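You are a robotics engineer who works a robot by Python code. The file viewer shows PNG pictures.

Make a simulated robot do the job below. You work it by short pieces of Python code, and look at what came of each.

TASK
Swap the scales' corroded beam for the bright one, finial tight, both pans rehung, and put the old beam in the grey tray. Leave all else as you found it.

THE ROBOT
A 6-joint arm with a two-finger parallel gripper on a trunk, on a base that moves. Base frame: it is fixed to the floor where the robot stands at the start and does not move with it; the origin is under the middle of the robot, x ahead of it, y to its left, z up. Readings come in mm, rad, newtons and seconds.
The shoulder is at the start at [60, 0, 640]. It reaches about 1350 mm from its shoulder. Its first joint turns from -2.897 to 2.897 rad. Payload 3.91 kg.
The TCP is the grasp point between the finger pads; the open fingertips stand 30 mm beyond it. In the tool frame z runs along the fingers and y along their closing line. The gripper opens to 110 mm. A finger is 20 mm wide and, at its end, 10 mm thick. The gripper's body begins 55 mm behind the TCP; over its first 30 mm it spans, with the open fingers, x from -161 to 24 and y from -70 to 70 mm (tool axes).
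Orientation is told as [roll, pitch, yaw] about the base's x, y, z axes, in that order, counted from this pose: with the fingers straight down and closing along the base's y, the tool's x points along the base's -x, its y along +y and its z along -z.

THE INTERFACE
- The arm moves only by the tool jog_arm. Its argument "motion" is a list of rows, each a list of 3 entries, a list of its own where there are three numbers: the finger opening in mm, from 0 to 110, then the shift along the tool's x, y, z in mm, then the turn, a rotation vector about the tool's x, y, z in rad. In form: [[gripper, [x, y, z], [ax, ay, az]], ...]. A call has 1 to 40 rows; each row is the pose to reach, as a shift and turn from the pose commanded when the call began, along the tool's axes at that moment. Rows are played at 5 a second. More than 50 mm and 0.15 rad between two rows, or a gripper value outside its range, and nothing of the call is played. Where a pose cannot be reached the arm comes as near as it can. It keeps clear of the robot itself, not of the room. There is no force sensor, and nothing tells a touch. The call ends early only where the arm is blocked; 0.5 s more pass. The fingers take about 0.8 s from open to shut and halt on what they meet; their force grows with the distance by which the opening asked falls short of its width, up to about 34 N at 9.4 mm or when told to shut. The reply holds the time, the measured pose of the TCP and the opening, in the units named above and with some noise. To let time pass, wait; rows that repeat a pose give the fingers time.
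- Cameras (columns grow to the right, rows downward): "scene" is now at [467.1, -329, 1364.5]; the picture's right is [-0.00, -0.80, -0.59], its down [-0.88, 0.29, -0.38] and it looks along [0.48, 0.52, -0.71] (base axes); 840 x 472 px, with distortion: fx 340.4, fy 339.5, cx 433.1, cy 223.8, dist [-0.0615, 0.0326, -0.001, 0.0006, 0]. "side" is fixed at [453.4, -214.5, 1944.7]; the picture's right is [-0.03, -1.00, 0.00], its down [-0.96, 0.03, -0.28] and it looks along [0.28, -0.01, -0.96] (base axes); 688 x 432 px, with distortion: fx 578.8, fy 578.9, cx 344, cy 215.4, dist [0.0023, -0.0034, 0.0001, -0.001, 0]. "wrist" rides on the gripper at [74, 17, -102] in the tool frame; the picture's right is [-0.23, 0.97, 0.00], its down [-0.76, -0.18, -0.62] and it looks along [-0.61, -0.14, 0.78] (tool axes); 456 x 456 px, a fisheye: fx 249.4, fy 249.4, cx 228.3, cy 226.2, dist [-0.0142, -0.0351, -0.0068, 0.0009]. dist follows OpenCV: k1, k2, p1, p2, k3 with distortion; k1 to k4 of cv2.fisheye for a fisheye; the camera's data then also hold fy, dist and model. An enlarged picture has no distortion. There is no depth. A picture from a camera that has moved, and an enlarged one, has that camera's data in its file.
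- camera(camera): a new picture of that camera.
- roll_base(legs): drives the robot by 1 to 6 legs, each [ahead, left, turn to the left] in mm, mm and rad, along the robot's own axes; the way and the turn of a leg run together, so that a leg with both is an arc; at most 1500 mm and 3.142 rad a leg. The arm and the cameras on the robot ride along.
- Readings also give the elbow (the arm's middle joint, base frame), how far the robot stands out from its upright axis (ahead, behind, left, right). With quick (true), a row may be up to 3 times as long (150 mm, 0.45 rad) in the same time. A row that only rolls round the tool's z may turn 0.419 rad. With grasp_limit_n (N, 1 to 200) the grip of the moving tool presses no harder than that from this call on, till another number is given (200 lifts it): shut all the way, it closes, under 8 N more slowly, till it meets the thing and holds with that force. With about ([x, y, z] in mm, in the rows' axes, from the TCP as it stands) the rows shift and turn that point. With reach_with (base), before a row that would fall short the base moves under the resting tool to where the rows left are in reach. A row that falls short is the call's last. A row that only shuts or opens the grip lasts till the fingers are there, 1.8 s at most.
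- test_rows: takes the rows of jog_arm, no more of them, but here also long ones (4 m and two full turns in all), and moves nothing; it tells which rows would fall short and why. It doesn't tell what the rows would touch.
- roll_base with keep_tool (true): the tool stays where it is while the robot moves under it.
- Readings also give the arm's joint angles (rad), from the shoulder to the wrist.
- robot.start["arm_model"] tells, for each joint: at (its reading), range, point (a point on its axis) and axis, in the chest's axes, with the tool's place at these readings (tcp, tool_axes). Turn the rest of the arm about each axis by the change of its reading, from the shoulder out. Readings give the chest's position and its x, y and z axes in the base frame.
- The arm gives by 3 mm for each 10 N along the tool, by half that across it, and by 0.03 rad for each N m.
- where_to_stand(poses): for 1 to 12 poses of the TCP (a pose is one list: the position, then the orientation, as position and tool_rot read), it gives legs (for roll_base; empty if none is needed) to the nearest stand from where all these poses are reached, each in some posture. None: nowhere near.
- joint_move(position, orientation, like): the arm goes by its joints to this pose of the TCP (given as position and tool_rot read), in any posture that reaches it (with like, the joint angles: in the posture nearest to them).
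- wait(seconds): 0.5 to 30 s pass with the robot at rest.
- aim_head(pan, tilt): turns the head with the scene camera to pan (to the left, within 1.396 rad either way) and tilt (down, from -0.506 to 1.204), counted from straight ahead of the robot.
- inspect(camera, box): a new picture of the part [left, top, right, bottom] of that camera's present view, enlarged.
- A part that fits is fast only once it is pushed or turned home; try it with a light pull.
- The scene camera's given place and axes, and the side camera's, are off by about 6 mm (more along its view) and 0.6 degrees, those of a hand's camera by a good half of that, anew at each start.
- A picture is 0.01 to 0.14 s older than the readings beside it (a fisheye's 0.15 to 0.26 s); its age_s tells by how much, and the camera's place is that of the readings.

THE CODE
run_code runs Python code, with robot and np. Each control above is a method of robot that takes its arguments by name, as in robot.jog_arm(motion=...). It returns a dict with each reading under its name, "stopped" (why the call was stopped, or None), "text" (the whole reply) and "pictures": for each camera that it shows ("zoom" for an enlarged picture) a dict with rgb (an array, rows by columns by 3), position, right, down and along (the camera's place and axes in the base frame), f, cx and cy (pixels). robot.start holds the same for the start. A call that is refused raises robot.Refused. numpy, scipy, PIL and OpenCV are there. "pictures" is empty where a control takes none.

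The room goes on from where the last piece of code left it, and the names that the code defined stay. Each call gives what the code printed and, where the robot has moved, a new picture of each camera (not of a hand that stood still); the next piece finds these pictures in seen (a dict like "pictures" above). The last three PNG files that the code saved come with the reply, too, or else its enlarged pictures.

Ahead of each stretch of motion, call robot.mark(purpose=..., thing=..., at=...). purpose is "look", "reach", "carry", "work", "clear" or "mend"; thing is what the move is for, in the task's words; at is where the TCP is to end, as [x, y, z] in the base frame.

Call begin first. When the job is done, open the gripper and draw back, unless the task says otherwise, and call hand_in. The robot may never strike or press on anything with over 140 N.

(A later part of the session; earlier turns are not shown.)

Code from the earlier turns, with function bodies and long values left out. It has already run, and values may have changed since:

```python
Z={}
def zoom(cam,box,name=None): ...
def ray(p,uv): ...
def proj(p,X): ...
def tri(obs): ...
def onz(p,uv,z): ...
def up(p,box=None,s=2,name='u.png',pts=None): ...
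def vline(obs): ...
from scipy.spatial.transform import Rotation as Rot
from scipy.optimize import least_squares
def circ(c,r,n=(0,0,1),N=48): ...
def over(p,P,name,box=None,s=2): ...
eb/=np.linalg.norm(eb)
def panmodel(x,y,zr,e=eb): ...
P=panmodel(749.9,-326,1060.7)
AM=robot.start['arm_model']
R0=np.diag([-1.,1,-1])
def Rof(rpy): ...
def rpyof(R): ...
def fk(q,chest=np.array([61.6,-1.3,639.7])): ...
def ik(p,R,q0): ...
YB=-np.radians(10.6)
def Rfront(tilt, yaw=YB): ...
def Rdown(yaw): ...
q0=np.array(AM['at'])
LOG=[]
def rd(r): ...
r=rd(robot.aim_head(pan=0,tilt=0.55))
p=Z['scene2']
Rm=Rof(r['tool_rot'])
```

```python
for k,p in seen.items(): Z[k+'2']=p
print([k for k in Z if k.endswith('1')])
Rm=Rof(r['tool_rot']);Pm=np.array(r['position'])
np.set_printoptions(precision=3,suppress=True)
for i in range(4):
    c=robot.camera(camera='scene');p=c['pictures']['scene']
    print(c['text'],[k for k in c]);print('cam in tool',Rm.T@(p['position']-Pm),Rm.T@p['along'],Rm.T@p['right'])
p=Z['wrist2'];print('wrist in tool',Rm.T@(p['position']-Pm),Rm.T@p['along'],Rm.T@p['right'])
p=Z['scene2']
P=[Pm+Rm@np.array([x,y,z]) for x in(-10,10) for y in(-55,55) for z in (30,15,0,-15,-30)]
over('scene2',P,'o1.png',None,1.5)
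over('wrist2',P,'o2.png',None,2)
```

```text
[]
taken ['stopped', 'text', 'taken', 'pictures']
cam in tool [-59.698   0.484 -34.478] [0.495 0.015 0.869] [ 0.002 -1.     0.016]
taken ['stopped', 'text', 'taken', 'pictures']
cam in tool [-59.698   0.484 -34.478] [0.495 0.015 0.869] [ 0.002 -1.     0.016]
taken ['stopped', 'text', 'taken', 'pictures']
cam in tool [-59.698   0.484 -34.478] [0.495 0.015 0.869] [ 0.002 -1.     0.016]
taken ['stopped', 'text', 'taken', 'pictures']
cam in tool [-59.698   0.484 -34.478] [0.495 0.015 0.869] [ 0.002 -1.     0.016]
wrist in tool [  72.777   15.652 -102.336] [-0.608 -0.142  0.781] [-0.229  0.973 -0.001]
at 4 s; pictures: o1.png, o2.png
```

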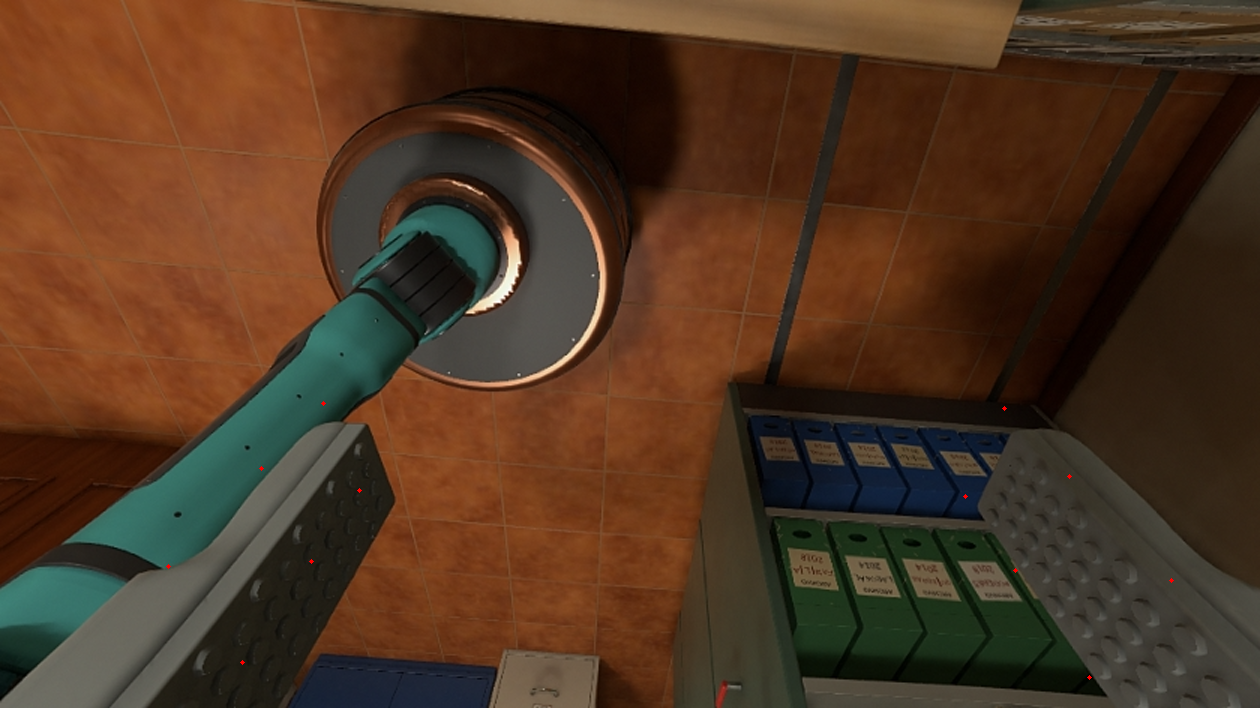

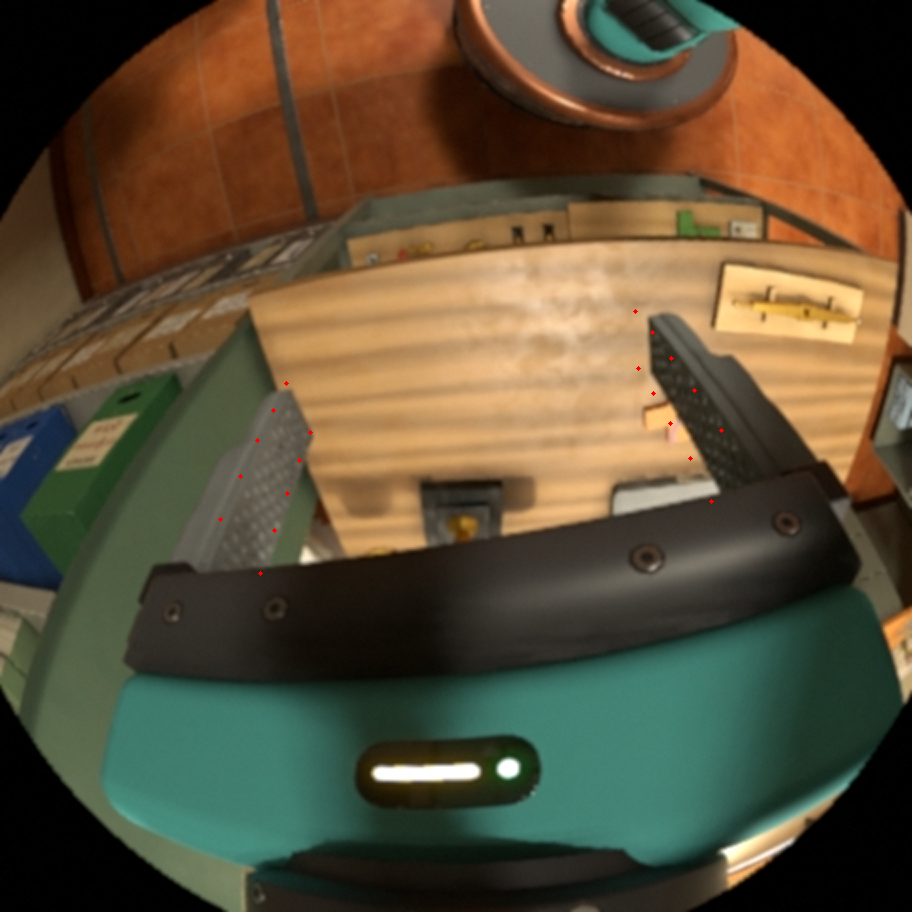

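```python
from scipy.spatial.transform import Slerp
S={'p':np.array([313.85,-123.7,1292.2]),'R':Rof([0.003,0.003,0.002]),'g':110.,'q':np.array(r['joint angles'])}
def rows_of(poses,base=None):
    p0,R_=(S['p'],S['R']) if base is None else base
    return [[float(np.clip(g,0,110)),[float(x) for x in R_.T@(p-p0)],[float(x) for x in Rot.from_matrix(R_.T@R).as_rotvec()]] for p,R,g in poses]
def bez(C,t):
    C=[np.array(c,float) for c in C]
    while len(C)>1: C=[a+(b-a)*t for a,b in zip(C[:-1],C[1:])]
    return C[0]
def sm(t,a=0,b=1):
    t=np.clip((t-a)/(b-a),0,1);return t*t*(3-2*t)
def sample(fn,vmax=42,wmax=0.125,acc=16,vend=6,vfn=None):
    """fn(t)->(p,R,g); time it with a speed limit and gentle ends (mm per row)"""
    ts=np.linspace(0,1,801);P=[fn(t) for t in ts]
    dl=np.array([np.linalg.norm(P[i+1][0]-P[i][0]) for i in range(800)])
    dw=np.array([Rot.from_matrix(P[i][1].T@P[i+1][1]).magnitude() for i in range(800)])
    ds=np.maximum(np.maximum(dl,dw*vmax/wmax),1e-6);s=np.r_[0,np.cumsum(ds)];sc=(s[1:]+s[:-1])/2
    v=np.minimum(vmax,np.minimum(np.sqrt(2*acc*sc+4),np.sqrt(2*acc*0.6*(s[-1]-sc)+1)))
    if vfn is not None:
        v=np.minimum(v,np.array([vfn(P[i][0],ts[i]) for i in range(800)]))
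        for i in range(1,800): v[i]=min(v[i],np.sqrt(v[i-1]**2+2*acc*ds[i]))
        for i in range(798,-1,-1): v[i]=min(v[i],np.sqrt(v[i+1]**2+2*acc*0.6*ds[i]))
    T=np.r_[0,np.cumsum(ds/v)];n=max(1,int(np.ceil(T[-1])))
    return [fn(float(np.interp(T[-1]*k/n,T,ts))) for k in range(1,n+1)]
def curve(ctrl,R1=None,g1=None,rr=(0,1),gr=(0,1),start=None,**kw):
    p0,Ra,g0=(S['p'],S['R'],S['g']) if start is None else start
    R1=Ra if R1 is None else R1; g1=g0 if g1 is None else g1
    rv=Rot.from_matrix(R1@Ra.T).as_rotvec()
    fn=lambda t:(bez([p0]+list(ctrl),t),Rot.from_rotvec(rv*sm(t,*rr)).as_matrix()@Ra,g0+(g1-g0)*sm(t,*gr))
    return sample(fn,**kw)
CH=np.array([61.0,247.1,638.9])
def ik(p,R,q0):
    idx=[0,1,3,4,5,6]
    def f(x):
        q=np.zeros(7);q[idx]=x;pp,RR,_=fk(q,CH)
        return np.r_[pp-p,300*Rot.from_matrix(RR@R.T).as_rotvec()]
    s=least_squares(f,np.array(q0)[idx]);q=np.zeros(7);q[idx]=s.x
    return q,s.cost
def sim(poses,every=1):
    q=S['q'].copy()
    for i,(p,R,g) in enumerate(poses):
        q,c=ik(p,R,q)
        if i%every==0 or i==len(poses)-1: print(i,p.round(0),round(g),q.round(2),'wrist',fk(q,CH)[2][5].round(0))
NP=[3]
def go(poses,**kw):
    out=None
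    for i in range(0,len(poses),40):
        ch=poses[i:i+40]
        out=rd(robot.jog_arm(motion=rows_of(ch),**kw))
        S['q']=np.array(out['joint angles']);S['pm']=np.array(out['position']);S['Rm']=Rof(out['tool_rot']);S['gap']=out['finger_gap']
        if out['stopped']:
            print('STOPPED',out['stopped'],out['text']);S['p'],S['R']=S['pm'].copy(),S['Rm'].copy();return out
        S['p'],S['R'],S['g']=ch[-1][0].copy(),ch[-1][1].copy(),ch[-1][2]
    print('t',out['time_s'],'pos',S['pm'],'err',(S['pm']-S['p']).round(1),'rot err mrad',(1000*Rot.from_matrix(S['Rm']@S['R'].T).as_rotvec()).round(1),'gap',S['gap'],'q',S['q'].round(2))
    return out
TH=np.radians(10);RF=Rfront(TH);DF=RF[:,2]
CL=np.array([790.2,-113.8,1041.]);CR=np.array([749.9,-326.,1041.])
pre=CL-70*DF
path=curve([[430,-100,1230],pre-110*DF,pre],RF,46,rr=(0,0.9),gr=(0.2,0.8))
sim(path)
print(robot.test_rows(motion=rows_of(path))['text'])
```

```text
0 [ 323. -122. 1287.] 110 [ 0.95 -0.13  0.    1.29  0.    1.98 -0.95] wrist [ 323. -123. 1492.]
1 [ 344. -118. 1275.] 110 [ 0.92 -0.13  0.    1.32  0.03  1.93 -0.91] wrist [ 338. -118. 1480.]
2 [ 378. -112. 1254.] 110 [ 0.89 -0.14  0.    1.38  0.09  1.82 -0.85] wrist [ 352. -110. 1457.]
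3 [ 409. -108. 1233.] 109 [ 0.86 -0.16  0.    1.45  0.17  1.68 -0.8 ] wrist [ 359. -103. 1432.]
4 [ 435. -104. 1215.] 105 [ 0.85 -0.18  0.    1.51  0.25  1.53 -0.78] wrist [ 362.  -96. 1406.]
5 [ 460. -101. 1198.] 99 [ 0.84 -0.2   0.    1.58  0.32  1.39 -0.78] wrist [ 364.  -90. 1379.]
6 [ 484.  -99. 1182.] 91 [ 0.82 -0.22  0.    1.65  0.4   1.24 -0.8 ] wrist [ 366.  -84. 1349.]
7 [ 508.  -97. 1166.] 83 [ 0.81 -0.23  0.    1.72  0.5   1.09 -0.83] wrist [ 371.  -79. 1317.]
8 [ 531.  -95. 1150.] 75 [ 0.79 -0.24  0.    1.79  0.61  0.94 -0.89] wrist [ 377.  -73. 1283.]
9 [ 556.  -94. 1134.] 66 [ 0.77 -0.23  0.    1.85  0.75  0.79 -0.99] wrist [ 387.  -68. 1247.]
10 [ 582.  -93. 1118.] 58 [ 0.74 -0.22  0.    1.91  0.94  0.65 -1.14] wrist [ 401.  -64. 1209.]
11 [ 612.  -93. 1100.] 50 [ 0.7  -0.2   0.    1.96  1.23  0.53 -1.39] wrist [ 422.  -60. 1168.]
12 [ 648.  -93. 1081.] 46 [ 0.66 -0.15  0.    2.    1.61  0.47 -1.74] wrist [ 451.  -58. 1127.]
13 [ 679.  -95. 1066.] 46 [ 0.63 -0.1   0.    2.    1.84  0.45 -1.95] wrist [ 480.  -58. 1103.]
14 [ 702.  -98. 1058.] 46 [ 0.61 -0.06  0.    1.98  1.9   0.44 -2.01] wrist [ 504.  -61. 1094.]
15 [ 717. -100. 1054.] 46 [ 0.6  -0.04  0.    1.96  1.93  0.43 -2.03] wrist [ 518.  -63. 1090.]
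16 [ 722. -101. 1053.] 46 [ 0.59 -0.03  0.    1.95  1.93  0.43 -2.04] wrist [ 524.  -64. 1089.]
every row is in reach
at 4 s; pictures: scene, wrist, side
```

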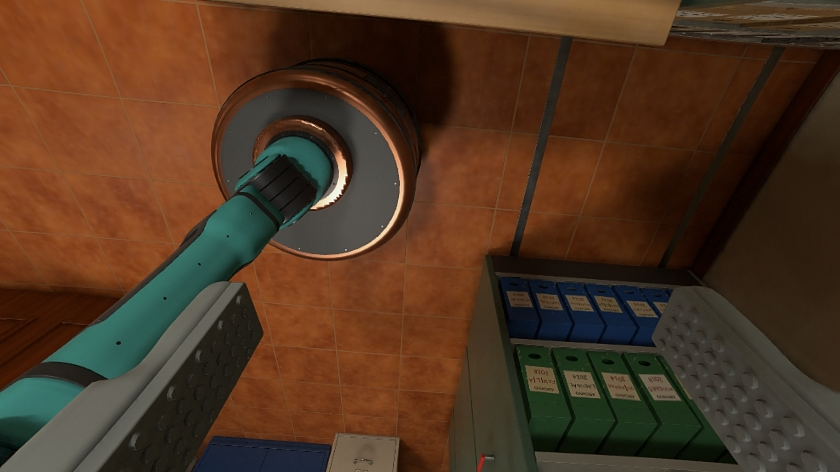

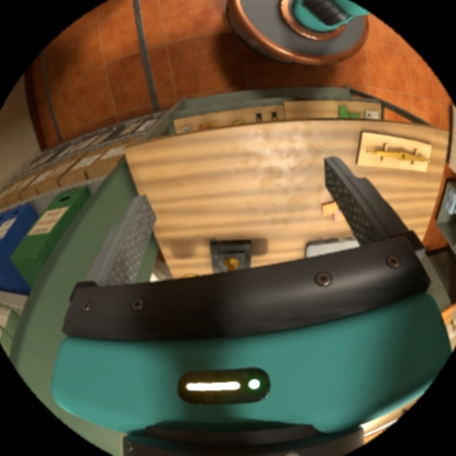

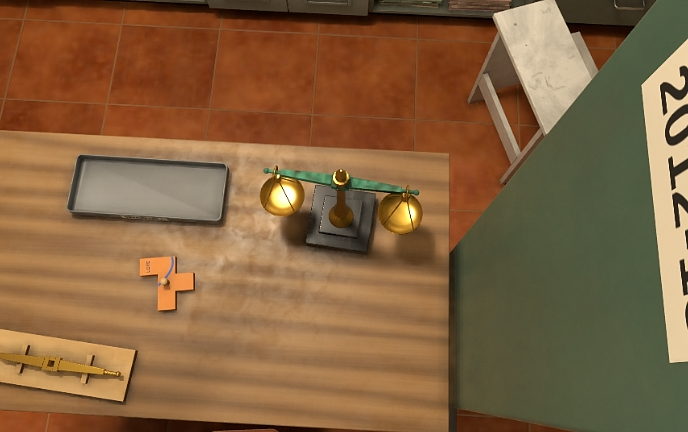

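```python
ST={}  # picture name -> measured tool pose
def keep(name,p):
    Z[name]=p; ST[name]=(S['pm'].copy(),S['Rm'].copy(),S['gap'])
S['pm']=Pm.copy();S['Rm']=Rm.copy();S['gap']=109.8
def zk(cam,box,name):
    p=zoom(cam,box);keep(name,p);return p
def za(cam,uv,h,name):
    a={'scene':840/472,'side':688/432,'wrist':1}[cam]
    W,H={'scene':(840,472),'side':(688,432),'wrist':(456,456)}[cam]
    box=[max(0,uv[0]-h*a),max(0,uv[1]-h),min(W,uv[0]+h*a),min(H,uv[1]+h)]
    return zk(cam,[int(round(b)) for b in box],name)
keep('scene2',Z['scene2']);keep('wrist2',Z['wrist2'])
za('scene',(245,310),50,'f2L');za('scene',(675,315),50,'f2R');zk('wrist',[125,140,365,240],'w2f');
```

```text
at 4 s; pictures: 030_zoom.png, 031_zoom.png, 032_zoom.png
```

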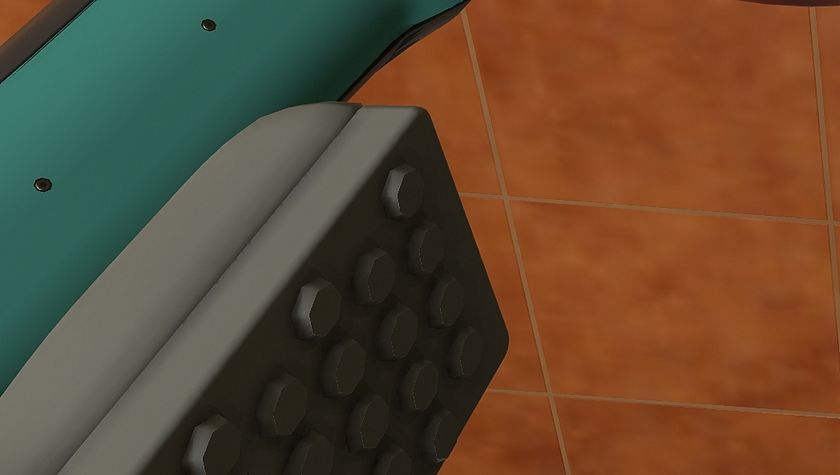

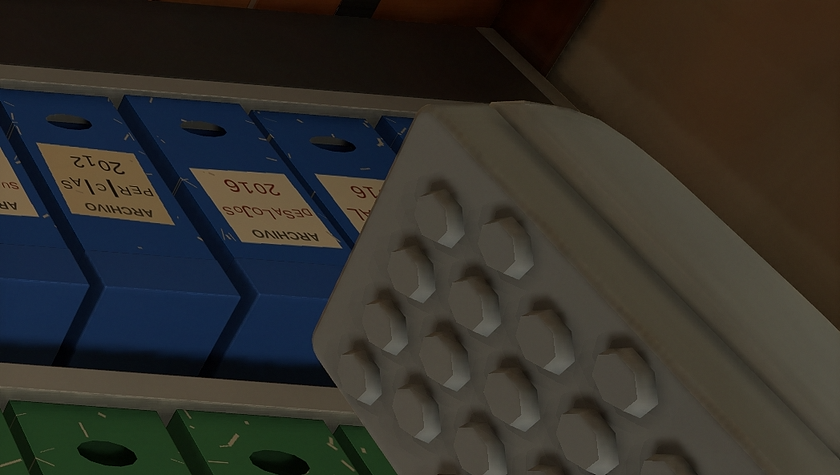

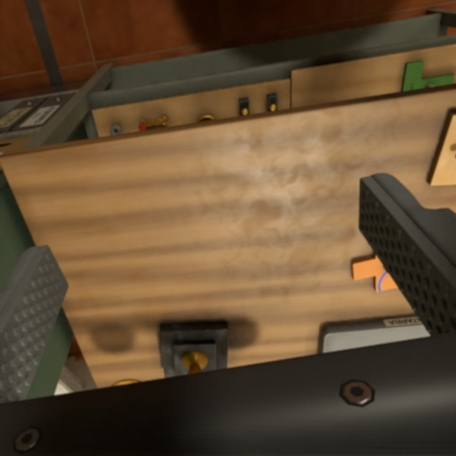

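```python
robot.mark(purpose='reach',thing='left pan',at=[float(x) for x in CL-15*DF])
r=go(path)
```

```text
t 8.1 pos [ 722.9 -102.  1055. ] err [ 0.5 -0.9  1.8] rot err mrad [-1.8  2.6 -1.8] gap 45.8 q [ 0.59 -0.04  0.    1.95  1.92  0.43 -2.03]
at 8 s; pictures: scene, wrist, side
```

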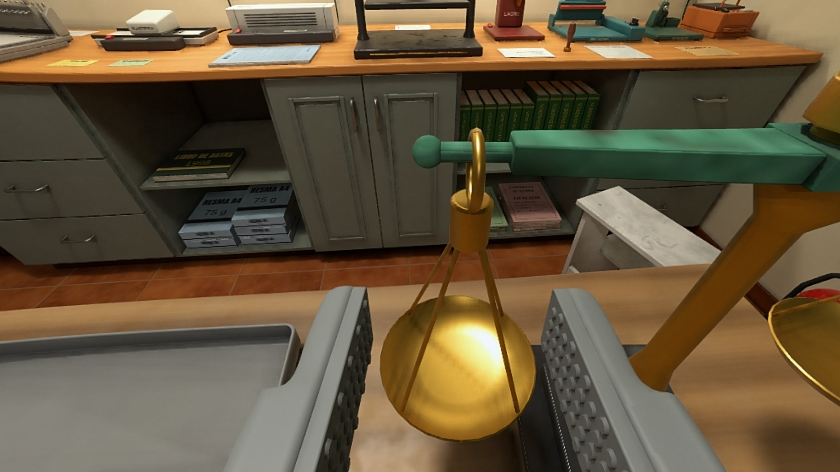

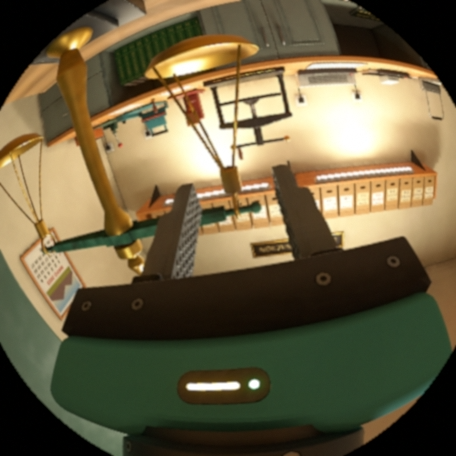

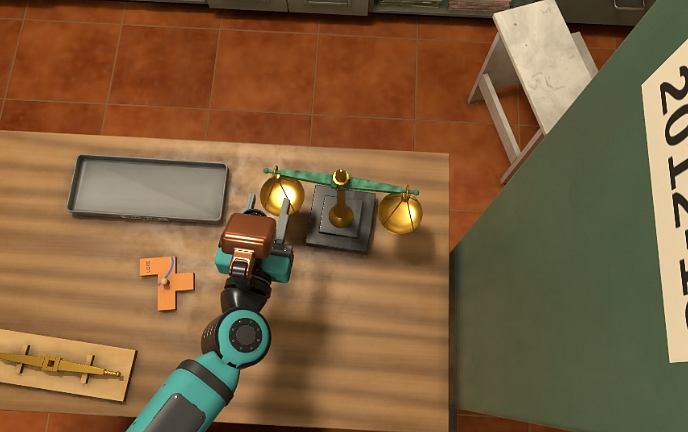

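```python
for k,p in seen.items(): keep(k+'3',p)
zk('scene',[330,115,610,272],'s3a');zk('scene',[310,270,620,444],'s3f');zk('side',[225,150,365,238],'d3');
```

```text
at 8 s; pictures: 035_zoom.png, 036_zoom.png, 037_zoom.png
```

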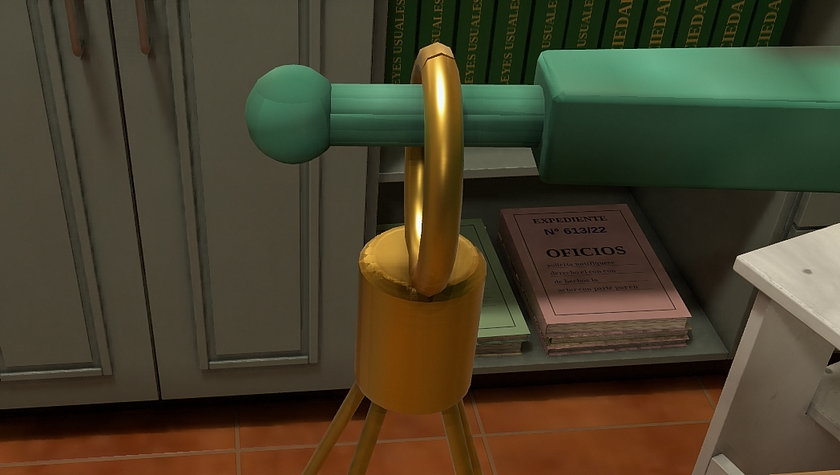

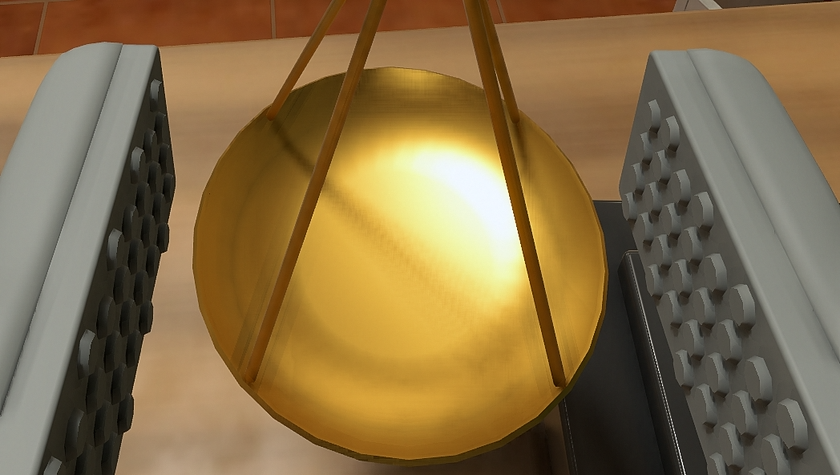

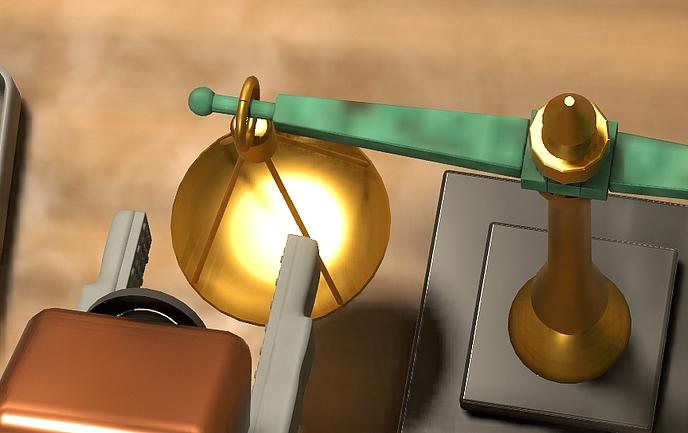

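```python
p=zk('wrist',[175,130,305,260],'w3a');up(p,None,2,'o1.png')
p=zk('wrist',[30,170,170,310],'w3b');up(p,None,2,'o2.png')
p=zk('wrist',[130,10,280,160],'w3c');up(p,None,2,'o3.png')
```

```text
at 8 s; pictures: o1.png, o2.png, o3.png
```

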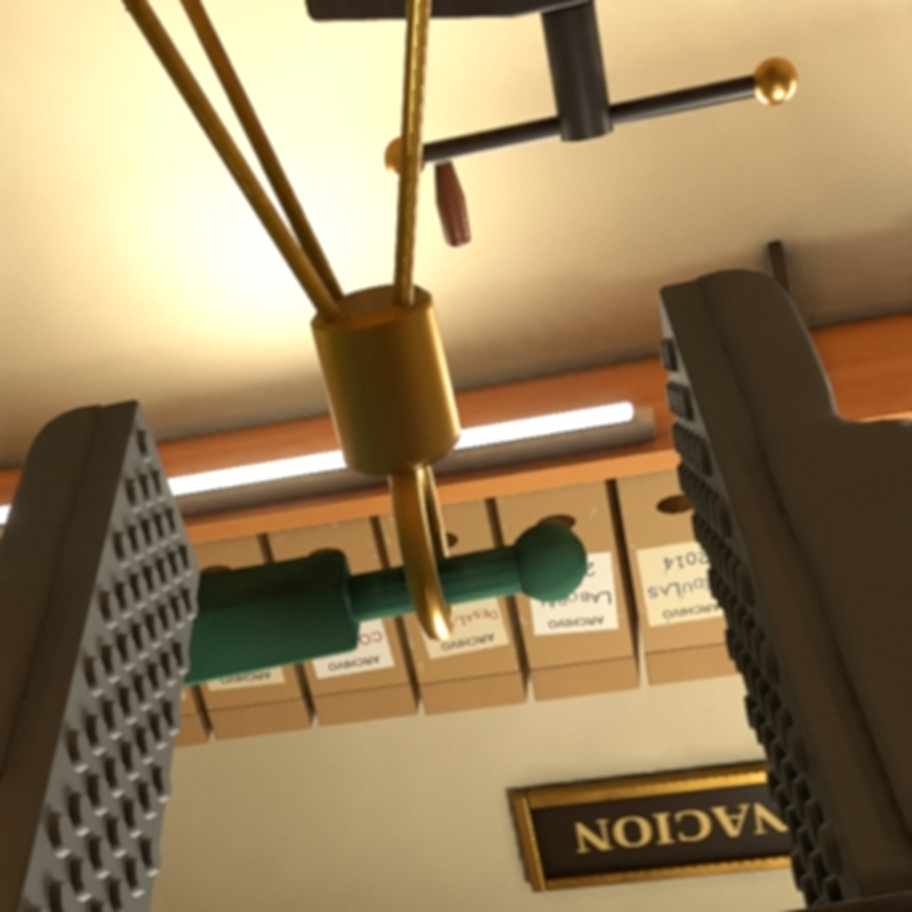

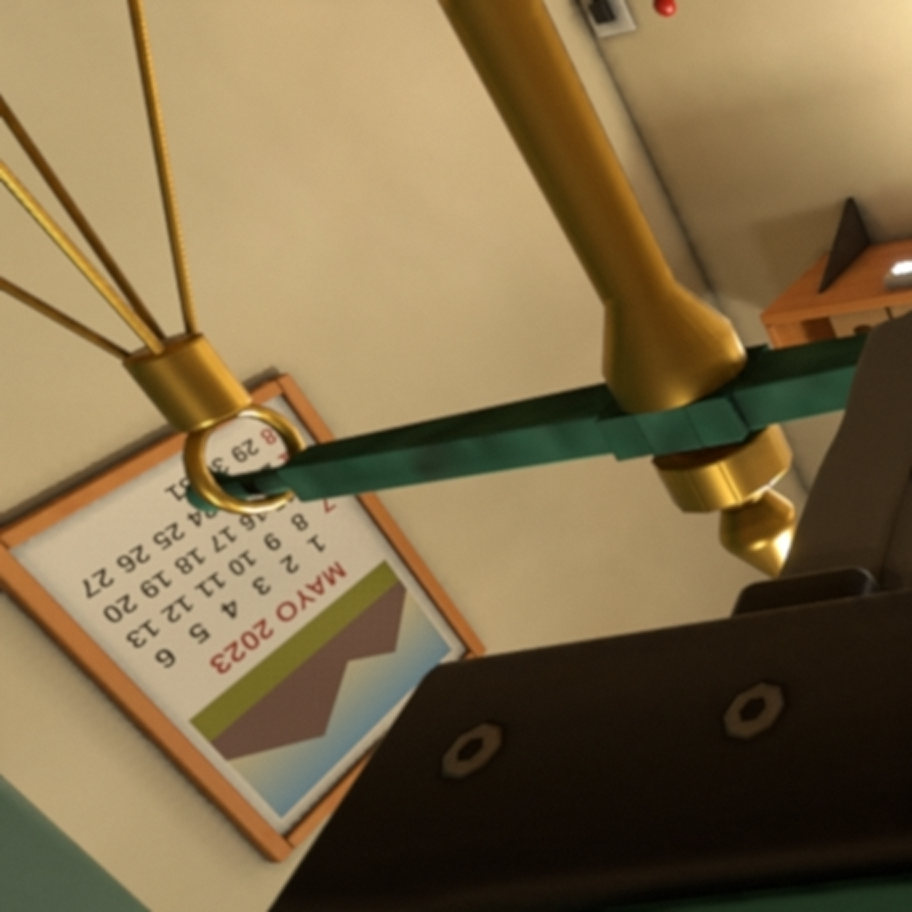

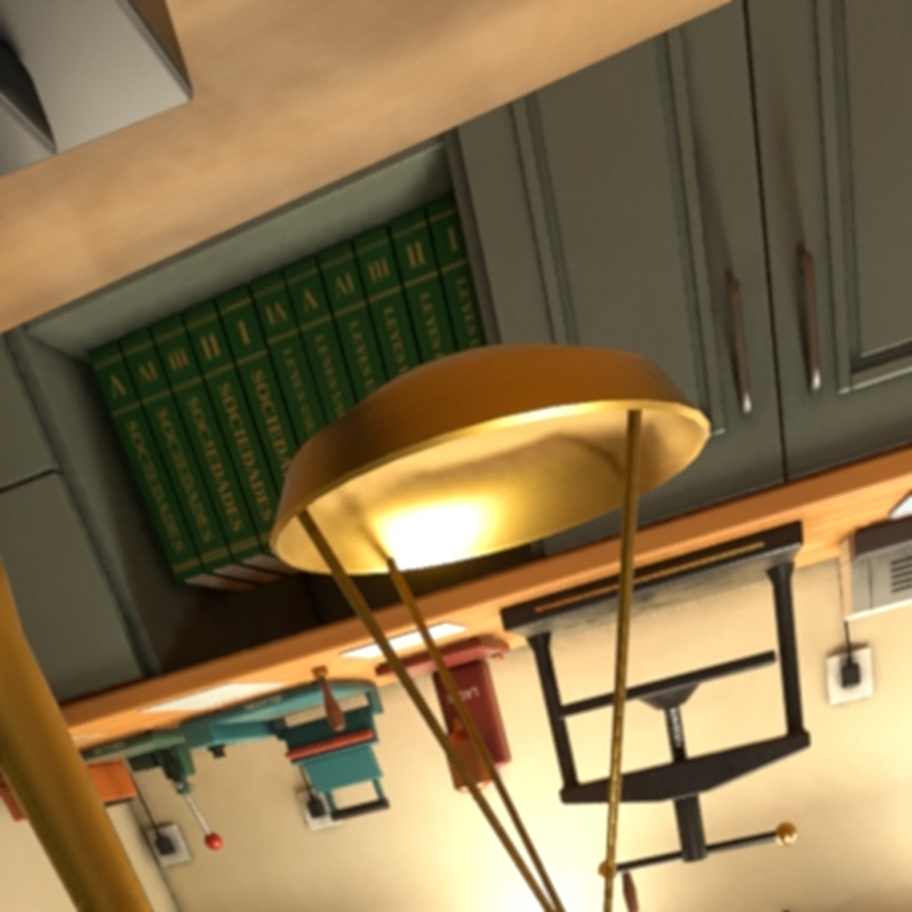

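```python
def camR(p): return np.array([p['right'],p['down'],p['along']]).T
def orth(M):
    U,_,V=np.linalg.svd(M);return U@V
for n in ['scene2','scene3','s3a','wrist2','wrist3','w3a']:
    pm,Rm_,g=ST[n];print(n,Rm_.T@(Z[n]['position']-pm),Rm_.T@Z[n]['along'],Rm_.T@Z[n]['right'])
# registry: picture -> (camera, state)
REG={}
def reg(cam,st,*names):
    for n in names: REG[n]=(cam,st)
reg('side',None,'side0','d_sc','d_nb','d_tray','d_rp','d_lp','d_fin','d3','side3')
reg('head0',0,'scene0','s_fin','s_rp','s_lp','s_nb','s_or','s_tray','s_rr')
reg('wrist',0,'wrist0','w_tab','w_shelf')
reg('scene',2,'scene2','f2L','f2R');reg('wrist',2,'wrist2','w2f')
reg('scene',3,'scene3','s3a','s3f');reg('wrist',3,'wrist3','w3a','w3b','w3c')
STATE={0:(np.array(robot.start['position']),Rof(robot.start['tool_rot']),109.8),2:ST['scene2'],3:ST['scene3']}
BASEPIC={('head0',0):'scene0',('wrist',0):'wrist0',('scene',2):'scene2',('wrist',2):'wrist2',('scene',3):'scene3',('wrist',3):'wrist3'}
MOUNT={}
for c,st in [('head0',0),('scene',3),('wrist',3)]:
    p=Z[BASEPIC[(c,st)]];pm,Rm_,_=STATE[st];MOUNT[c]=(Rm_.T@(p['position']-pm),orth(Rm_.T@camR(p)))
MOUNT['side']=(Z['side0']['position'].copy(),orth(camR(Z['side0'])))
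h=lambda u,v:((u+.5)/2-.5,(v+.5)/2-.5)
OBS={'fin_tip':[('s_fin',(307,91)),('d_fin',(327,116)),('w3b',h(778,573))],
'rball':[('s_rr',(433,104)),('d_rp',(420,117))],
'lball':[('s_lp',(239,131)),('d_lp',(255,101)),('s3a',(294,114)),('w3a',h(549,561))],
'rod1':[('s_rp',(546,391)),('d_rp',(399,364))],
'rod2':[('s_rp',(344,430)),('d_rp',(199,334))],
'lrod1':[('s_lp',(574,386)),('d_lp',(436,366)),('s3f',(560,385))],
'lrod2':[('s_lp',(422,413)),('d_lp',(245,339)),('s3f',(249,381))],
'lrod3':[('s_lp',(590,231)),('d_lp',(472,184)),('s3f',(517,121))],
'lringtop':[('s_lp',(271,104)),('d_lp',(313,99)),('s3a',(440,54))],
'nb_rball':[('s_nb',(555,268)),('d_nb',(541,248))],
'board_fr':[('s_nb',(636,147)),('d_nb',(620,139)),('wrist2',h(712,328))],
'board_nr':[('s_nb',(589,414)),('d_nb',(565,374)),('wrist2',h(724,263))],
'table_fr':[('s_rp',(730,46)),('side0',(449,153))],
'peg':[('s_or',(375,224)),('d_tray',(376,340))],
'or1':[('s_or',(374,404)),('d_tray',(361,409))],
'or2':[('s_or',(300,123)),('d_tray',(319,285))],
'or3':[('s_or',(537,152)),('d_tray',(448,318)),('w2f',(351,260))],
}
FOBS=[((-1,1),2,'f2L',(428,108)),((1,1),2,'f2L',(511,345)),((-1,-1),2,'f2R',(418,104)),((1,-1),2,'f2R',(311,343)),
((-1,1),3,'s3f',(159,45)),((1,1),3,'s3f',(176,187)),((-1,-1),3,'s3f',(651,51)),((1,-1),3,'s3f',(618,190)),
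((-1,1),3,'d3',(146,212)),((-1,-1),3,'d3',(287,235)),
((1,1),2,'w2f',(361,179)),((-1,1),2,'w2f',(359,229)),((-1,-1),2,'w2f',(68,284)),((1,-1),2,'w2f',(48,246)),
((1,1),3,'w3a',h(660,288)),((-1,-1),3,'w3a',h(199,572)),((1,-1),3,'w3a',h(137,401))]
CAMS=['side','head0','scene','wrist']
CAL={c:np.zeros(6) for c in CAMS};DST={}
def rv(v): return Rot.from_rotvec(v).as_matrix()
def stpose(st,dst=None):
    pm,Rm_,g=STATE[st];d=(DST if dst is None else dst).get(st,np.zeros(6))
    return pm+d[:3],rv(d[3:]*1e-3)@Rm_
def cp(n,cal=None,dst=None):
    """corrected picture"""
    cal=CAL if cal is None else cal
    c,st=REG[n];p=Z[n];t,Rc=MOUNT[c];d=cal[c]
    t=t+d[:3];Rc=rv(d[3:]*1e-3)@Rc
    if c=='side': rel=np.eye(3)
    else:
        rel=orth(camR(Z[BASEPIC[(c,st)]]).T@camR(p)) if c=='wrist' else np.eye(3)
        pm,Rm_=stpose(st,dst);t=pm+Rm_@t;Rc=Rm_@Rc
    Rc=Rc@rel;q=dict(p);q.update(position=t,right=Rc[:,0],down=Rc[:,1],along=Rc[:,2]);return q
def BA(verbose=True):
    global FP,PT
    names=list(OBS);sts=sorted(set([REG[n][1] for o in OBS.values() for n,_ in o if REG[n][1] is not None]+[f[1] for f in FOBS]))
    X0=[tri([(cp(n),uv) for n,uv in OBS[k]])[0] for k in names]
    x0=np.r_[np.concatenate([CAL[c] for c in CAMS]),np.concatenate([DST.get(s,np.zeros(6)) for s in sts]),[10,0.5,30],np.ravel(X0)]
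    def un(x):
        cal={c:x[6*i:6*i+6] for i,c in enumerate(CAMS)};o=6*len(CAMS)
        dst={s:x[o+6*i:o+6*i+6] for i,s in enumerate(sts)};o+=6*len(sts)
        return cal,dst,x[o:o+3],x[o+3:].reshape(-1,3)
    def f(x,show=False):
        cal,dst,fp,X=un(x);res=[];C={}
        def C_(n):
            if n not in C: C[n]=cp(n,cal,dst)
            return C[n]
        for k,Xk in zip(names,X):
            for n,uv in OBS[k]:
                e=proj(C_(n),Xk)-uv;res+=list(e/1.3)
                if show and np.linalg.norm(e)>2: print(k,n,e.round(1))
        for (sx,sy),st,n,uv in FOBS:
            pm,Rm_=stpose(st,dst);e=proj(C_(n),pm+Rm_@np.array([sx*fp[0],sy*(STATE[st][2]/2+fp[1]),fp[2]]))-uv;res+=list(e/1.5)
            if show and np.linalg.norm(e)>2: print('finger',sx,sy,n,e.round(1))
        for c in CAMS: res+=list(cal[c][:3]/5)+list(cal[c][3:]/8)
        for s in sts: res+=list(dst[s][:3]/(0.5 if s else 1.2))+list(dst[s][3:]/1.2)
        res+=[(fp[0]-10)/0.7,(fp[1]-.5)/0.7,(fp[2]-30)/0.3]
        return np.array(res)
    s=least_squares(f,x0,loss='soft_l1');cal,dst,FP,X=un(s.x)
    CAL.update(cal);DST.update(dst);PT=dict(zip(names,X))
    if verbose:
        f(s.x,True);print('cost',s.cost,'finger',FP)
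        for c in CAMS: print(c,CAL[c].round(1))
        for s_ in sts: print(s_,DST[s_].round(1))
        for k in names: print(k,PT[k].round(1))
BA()
```

```text
scene2 [-59.698   0.484 -34.478] [0.495 0.015 0.869] [ 0.002 -1.     0.016]
scene3 [-59.409   1.458 -34.803] [0.495 0.014 0.869] [ 0.    -1.     0.016]
s3a [-59.409   1.458 -34.803] [0.495 0.014 0.869] [ 0.    -1.     0.016]
wrist2 [  72.777   15.652 -102.336] [-0.608 -0.142  0.781] [-0.229  0.973 -0.001]
wrist3 [  73.543   16.865 -102.555] [-0.607 -0.144  0.782] [-0.229  0.974  0.001]
w3a [  73.543   16.865 -102.555] [-0.607 -0.144  0.782] [-0.229  0.974  0.001]
lball d_lp [0.3 2.1]
lball w3a [-2.7 -0.8]
lringtop d_lp [-2.9 -0.5]
or3 w2f [ 0.3 17.2]
finger -1 1 s3f [ 0.2 -5.2]
finger 1 1 s3f [-0.1 -9.2]
finger -1 -1 s3f [-2.3 -6.6]
finger 1 -1 s3f [ 0.2 -7.2]
finger -1 -1 d3 [ 1.7 -1.8]
cost 45.33237830270981 finger [ 9.494  0.886 29.96 ]
side [ 0.1 -0.3 -0.1 -4.4 -1.3 -1. ]
head0 [-0.3 -2.7 -7.7 -0.2 -1.1 -4.4]
scene [-6.3  4.3 -3.3  1.3 -8.4 -0.4]
wrist [ 1.  -4.4  3.1 -3.5 -5.8 -2.6]
0 [ 0.  -0.1  0.2  0.  -0.1  0.1]
2 [ 0.1  0.   0.1  0.2 -0.3  0. ]
3 [-0.1 -0.  -0.1 -0.   0.  -0. ]
fin_tip [ 766.  -223.7 1128.2]
rball [ 744.  -342.2 1079.2]
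lball [ 787.3 -105.4 1080. ]
rod1 [ 715.1 -349.8  961.4]
rod2 [ 725.  -296.8  960.6]
lrod1 [ 754.2 -140.5  961.8]
lrod2 [763.9 -88.  962. ]
lrod3 [ 806.9 -150.9  961.9]
lringtop [ 785.9 -119.5 1085.5]
nb_rball [489.1 180.5 876.8]
board_fr [530.5 158.3 861.1]
board_nr [442.2 173.5 860.8]
table_fr [ 905.  -448.8  847.4]
peg [652.3 108.9 879. ]
or1 [602.  123.5 859.1]
or2 [700.7 162.2 860.5]
or3 [671.4  59.4 859.8]
at 8 s; pictures: none, as the robot has not moved
```

```python
print(LOG[-1]['head pan, tilt'])
zk('scene',[290,0,610,180],'s3g');zk('scene',[500,230,780,420],'s3h');
p=zk('wrist',[20,0,170,150],'w3d');up(p,None,2,'o1.png')
up('s3g',None,1.5,'o2.png');up('s3h',None,1.5,'o3.png')
```

```text
[0.017, 0.518]
at 8 s; pictures: o1.png, o2.png, o3.png
```

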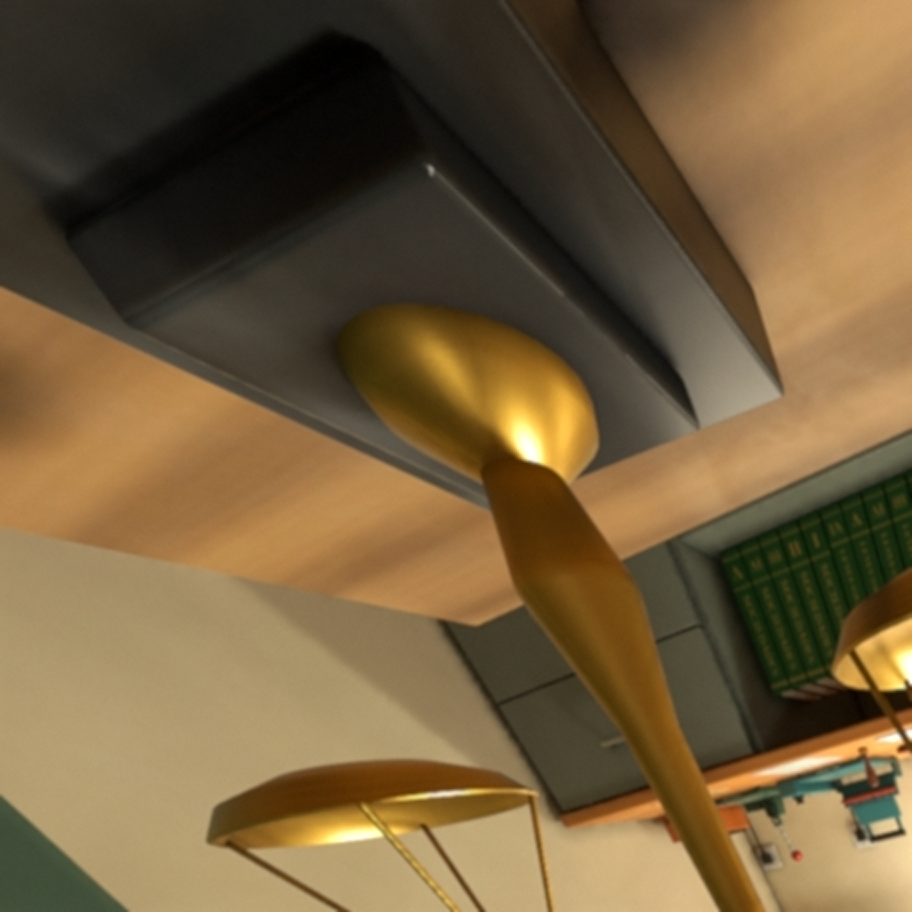

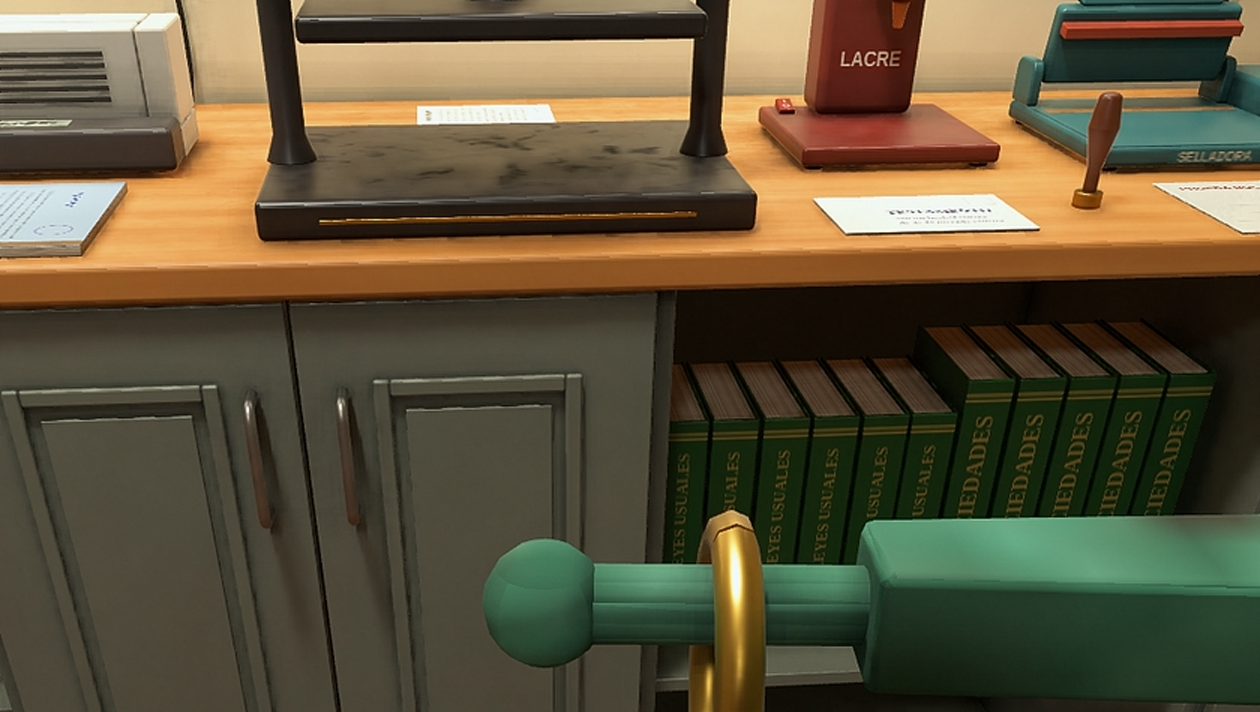

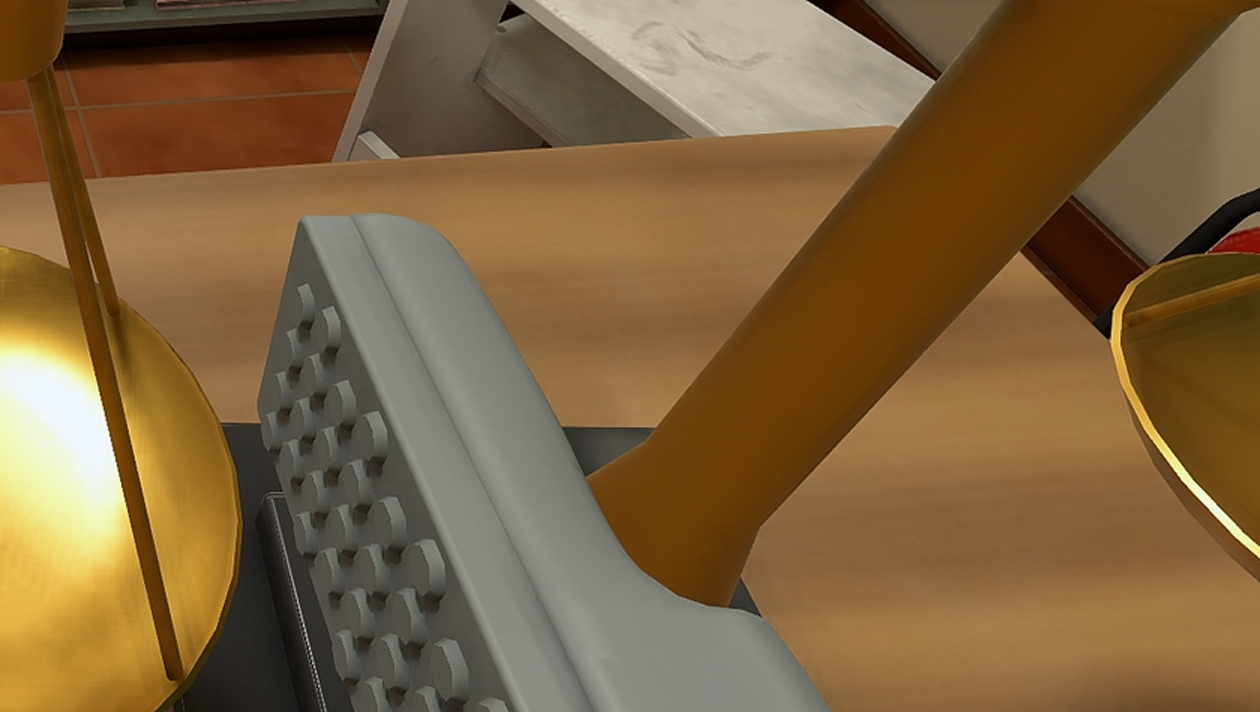

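```python
reg('scene',3,'s3g','s3h');reg('wrist',3,'w3d')
k15=lambda u,v:((u+.5)/1.5-.5,(v+.5)/1.5-.5)
OBS['table_fr']+=[('w3d',h(477,626)),('s3h',k15(893,126))]
OBS['or3']=OBS['or3'][:2]
OBS['base_fl']=[('w3d',h(783,394)),('w3c',h(191,97)),('d_lp',(574,192))]
OBS['step_fl']=[('w3d',h(698,428)),('d_lp',(634,260)),('s3h',k15(265,492))]
OBS['step_nl']=[('w3d',h(430,170)),('d3',(461,401))]
OBS['press_l']=[('s3g',k15(257,239)),('w3c',h(800,522))]
OBS['press_r']=[('s3g',k15(755,229)),('w3c',h(501,609))]
OBS['door_top']=[('s3g',k15(286,301)),('w3c',h(785,482))]
OBS['seal']=[('s3g',k15(1110,92)),('w3c',h(338,729))]
FOBS_all=list(FOBS)
FOBS=[f for f in FOBS_all if f[2] not in('f2L','f2R')]
BA()
```

```text
lball w3a [-2.2 -0.3]
lringtop s_lp [-1.9 -1.3]
lringtop d_lp [-3.4 -0.7]
finger -1 -1 w2f [0.6 1.9]
cost 18.621079381842883 finger [ 9.639  0.734 29.967]
side [-1.2 -0.5 -0.8 -4.8 -3.4  0.9]
head0 [-0.3 -3.5 -6.8 -0.6 -3.6 -6.5]
scene [-6.6  4.5 -2.   2.1 -3.9 -1.9]
wrist [ 0.1 -4.2  2.9 -2.3  0.7 -1.2]
0 [ 0.  -0.2  0.2  0.  -0.1  0.1]
2 [ 0.1  0.   0.   0.2 -0.2 -0.1]
3 [-0.1  0.  -0.1 -0.1  0.2 -0. ]
fin_tip [ 766.5 -223.7 1128. ]
rball [ 744.9 -342.3 1079. ]
lball [ 787.8 -105.4 1080. ]
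rod1 [ 716.1 -350.   961.3]
rod2 [ 725.9 -297.   960.6]
lrod1 [ 754.7 -140.7  962. ]
lrod2 [764.3 -88.2 962.3]
lrod3 [ 807.3 -150.9  962.1]
lringtop [ 786.3 -119.4 1085.6]
nb_rball [489.3 179.7 876.3]
board_fr [530.8 157.7 860.6]
board_nr [442.5 172.7 860. ]
table_fr [ 903.5 -447.6  851.4]
peg [652.6 108.4 879. ]
or1 [602.3 122.9 859. ]
or2 [700.9 161.7 860.8]
or3 [671.6  58.5 860.7]
base_fl [ 835.8 -176.2  874.5]
step_fl [ 809.9 -194.   886.3]
step_nl [ 737.9 -180.8  886.8]
press_l [1846.4  -45.5  859.4]
press_r [1835.6 -451.4  853.7]
door_top [1821.2  -62.   818.8]
seal [1886.6 -773.2  937.2]
at 8 s; pictures: none, as the robot has not moved
```

```python
eb=PT['lball']-PT['rball'];eb[2]=0;eb/=np.linalg.norm(eb);print(np.degrees(np.arctan2(eb[0],eb[1])))
def panmodel(x,y,zr,e=eb):
    return circ([x,y,zr],11,e)+circ([x,y,zr-11.5],7,N=30)+circ([x,y,zr-27.5],7,N=30)+circ([x,y,zr-111],40,N=80)+circ([x,y,zr-124],28,N=60)
c=(PT['lrod2']+PT['lrod3'])/2;print(c,PT['lball']-14*eb)
P=panmodel(785.5,-119.3,1074)+[PT['lball']]
over(cp('s3a'),P,'o1.png',[200,0,700,475],2)
over(cp('w3a'),P,'o2.png',[100,100,350,350],3)
over(cp('w3c'),P,'o3.png',[100,130,400,350],3)
```

```text
10.262692115705295
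[ 785.773 -119.578  962.198] [ 785.262 -119.196 1079.994]
at 8 s; pictures: o1.png, o2.png, o3.png
```

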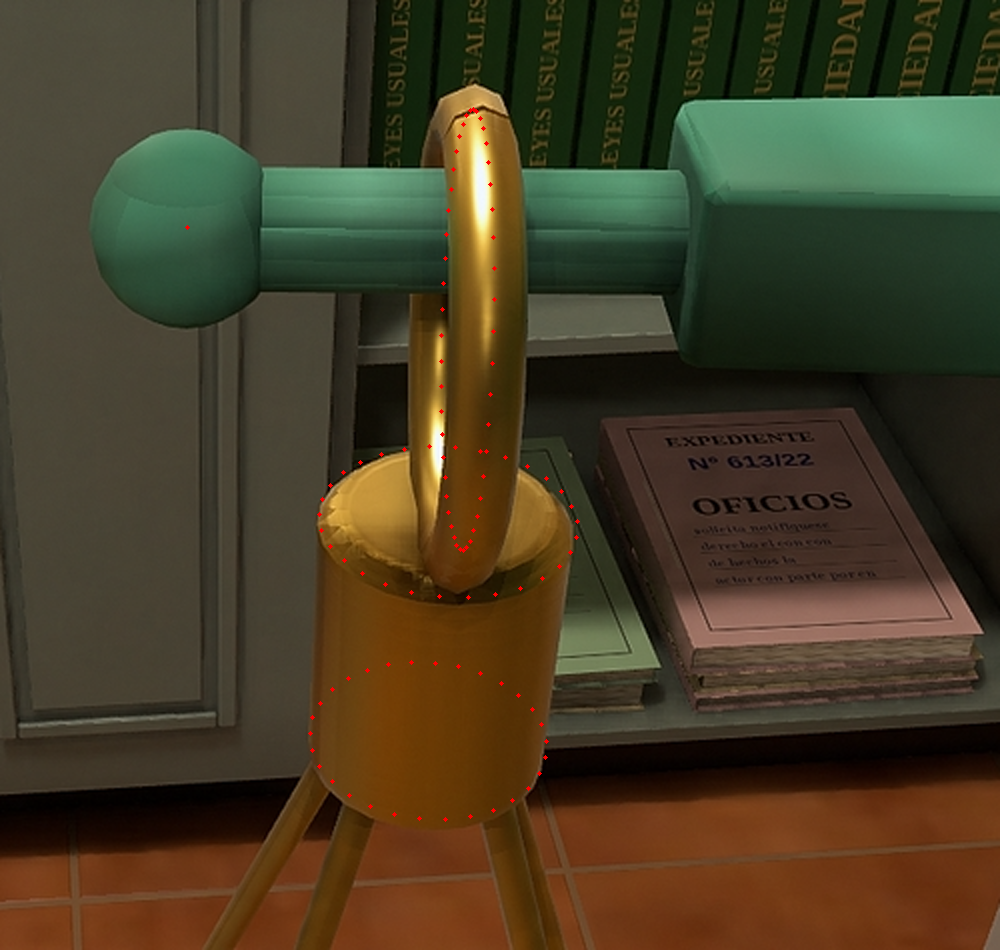

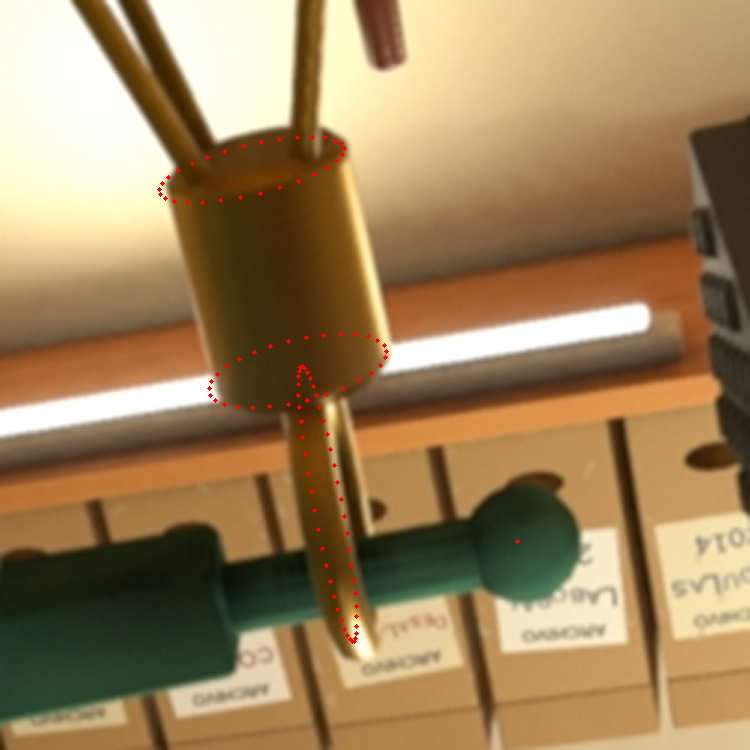

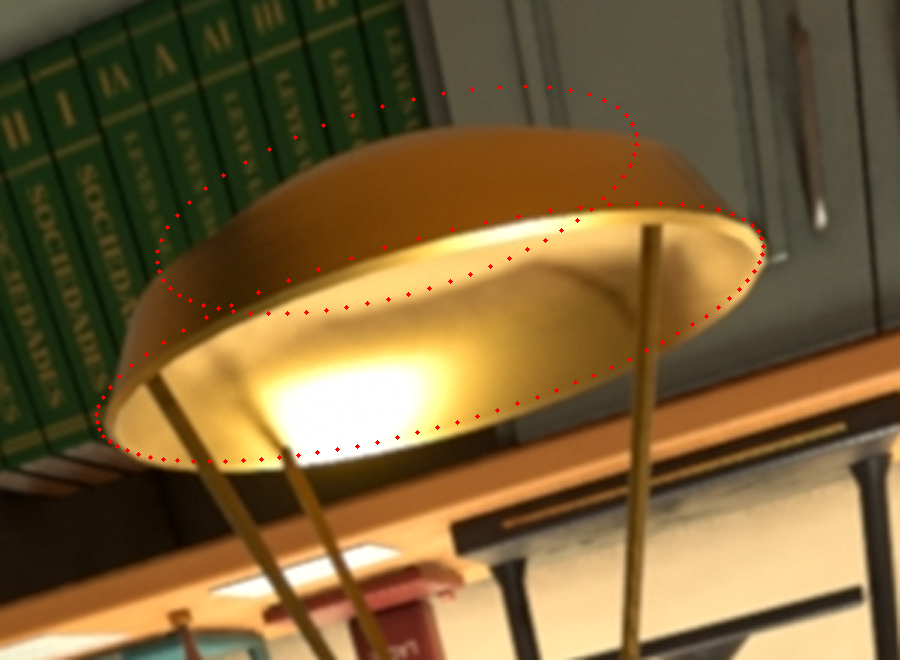

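```python
def onv(p,uv,xy):
    o,d=ray(p,uv);t=(np.array(xy)-o[:2])@d[:2]/(d[:2]@d[:2]);X=o+t*d;return X,np.linalg.norm(X[:2]-xy)
print(onv(cp('w3c'),h(160,34),PT['base_fl'][:2]),onv(cp('w3d'),h(752,288),PT['base_fl'][:2]))
print(onv(cp('s_nb'),(613,414),PT['board_nr'][:2]),onv(cp('s_nb'),(661,149),PT['board_fr'][:2]),onv(cp('s_or'),(396,411),PT['or1'][:2]),onv(cp('s_or'),(557,161),PT['or3'][:2]))
cR=PT['rball']+14*eb;print(cR)
def bowl(x,y,dz=0): return circ([x,y,963.5+dz],40,N=80)+circ([x,y,957+dz],34,N=60)+circ([x,y,954+dz],20,N=60)
over(cp('w3d'),bowl(cR[0],cR[1],-1),'o1.png',[90,360,290,440],5)
over(cp('w3c'),bowl(785.5,-119.3),'o2.png',[120,150,370,300],4)
```

```text
(array([ 834.772, -178.196,  865.756]), np.float64(2.2786208083962514)) (array([ 836.001, -175.721,  852.357]), np.float64(0.48548321018349455))
(array([442.262, 172.682, 847.692]), np.float64(0.2225157161798966)) (array([531.142, 157.646, 846.742]), np.float64(0.38965465351044953)) (array([601.871, 123.058, 848.185]), np.float64(0.43608030814490983)) (array([671.422,  58.557, 850.053]), np.float64(0.20426146853770447))
[ 747.357 -328.552 1078.956]
at 8 s; pictures: o1.png, o2.png
```

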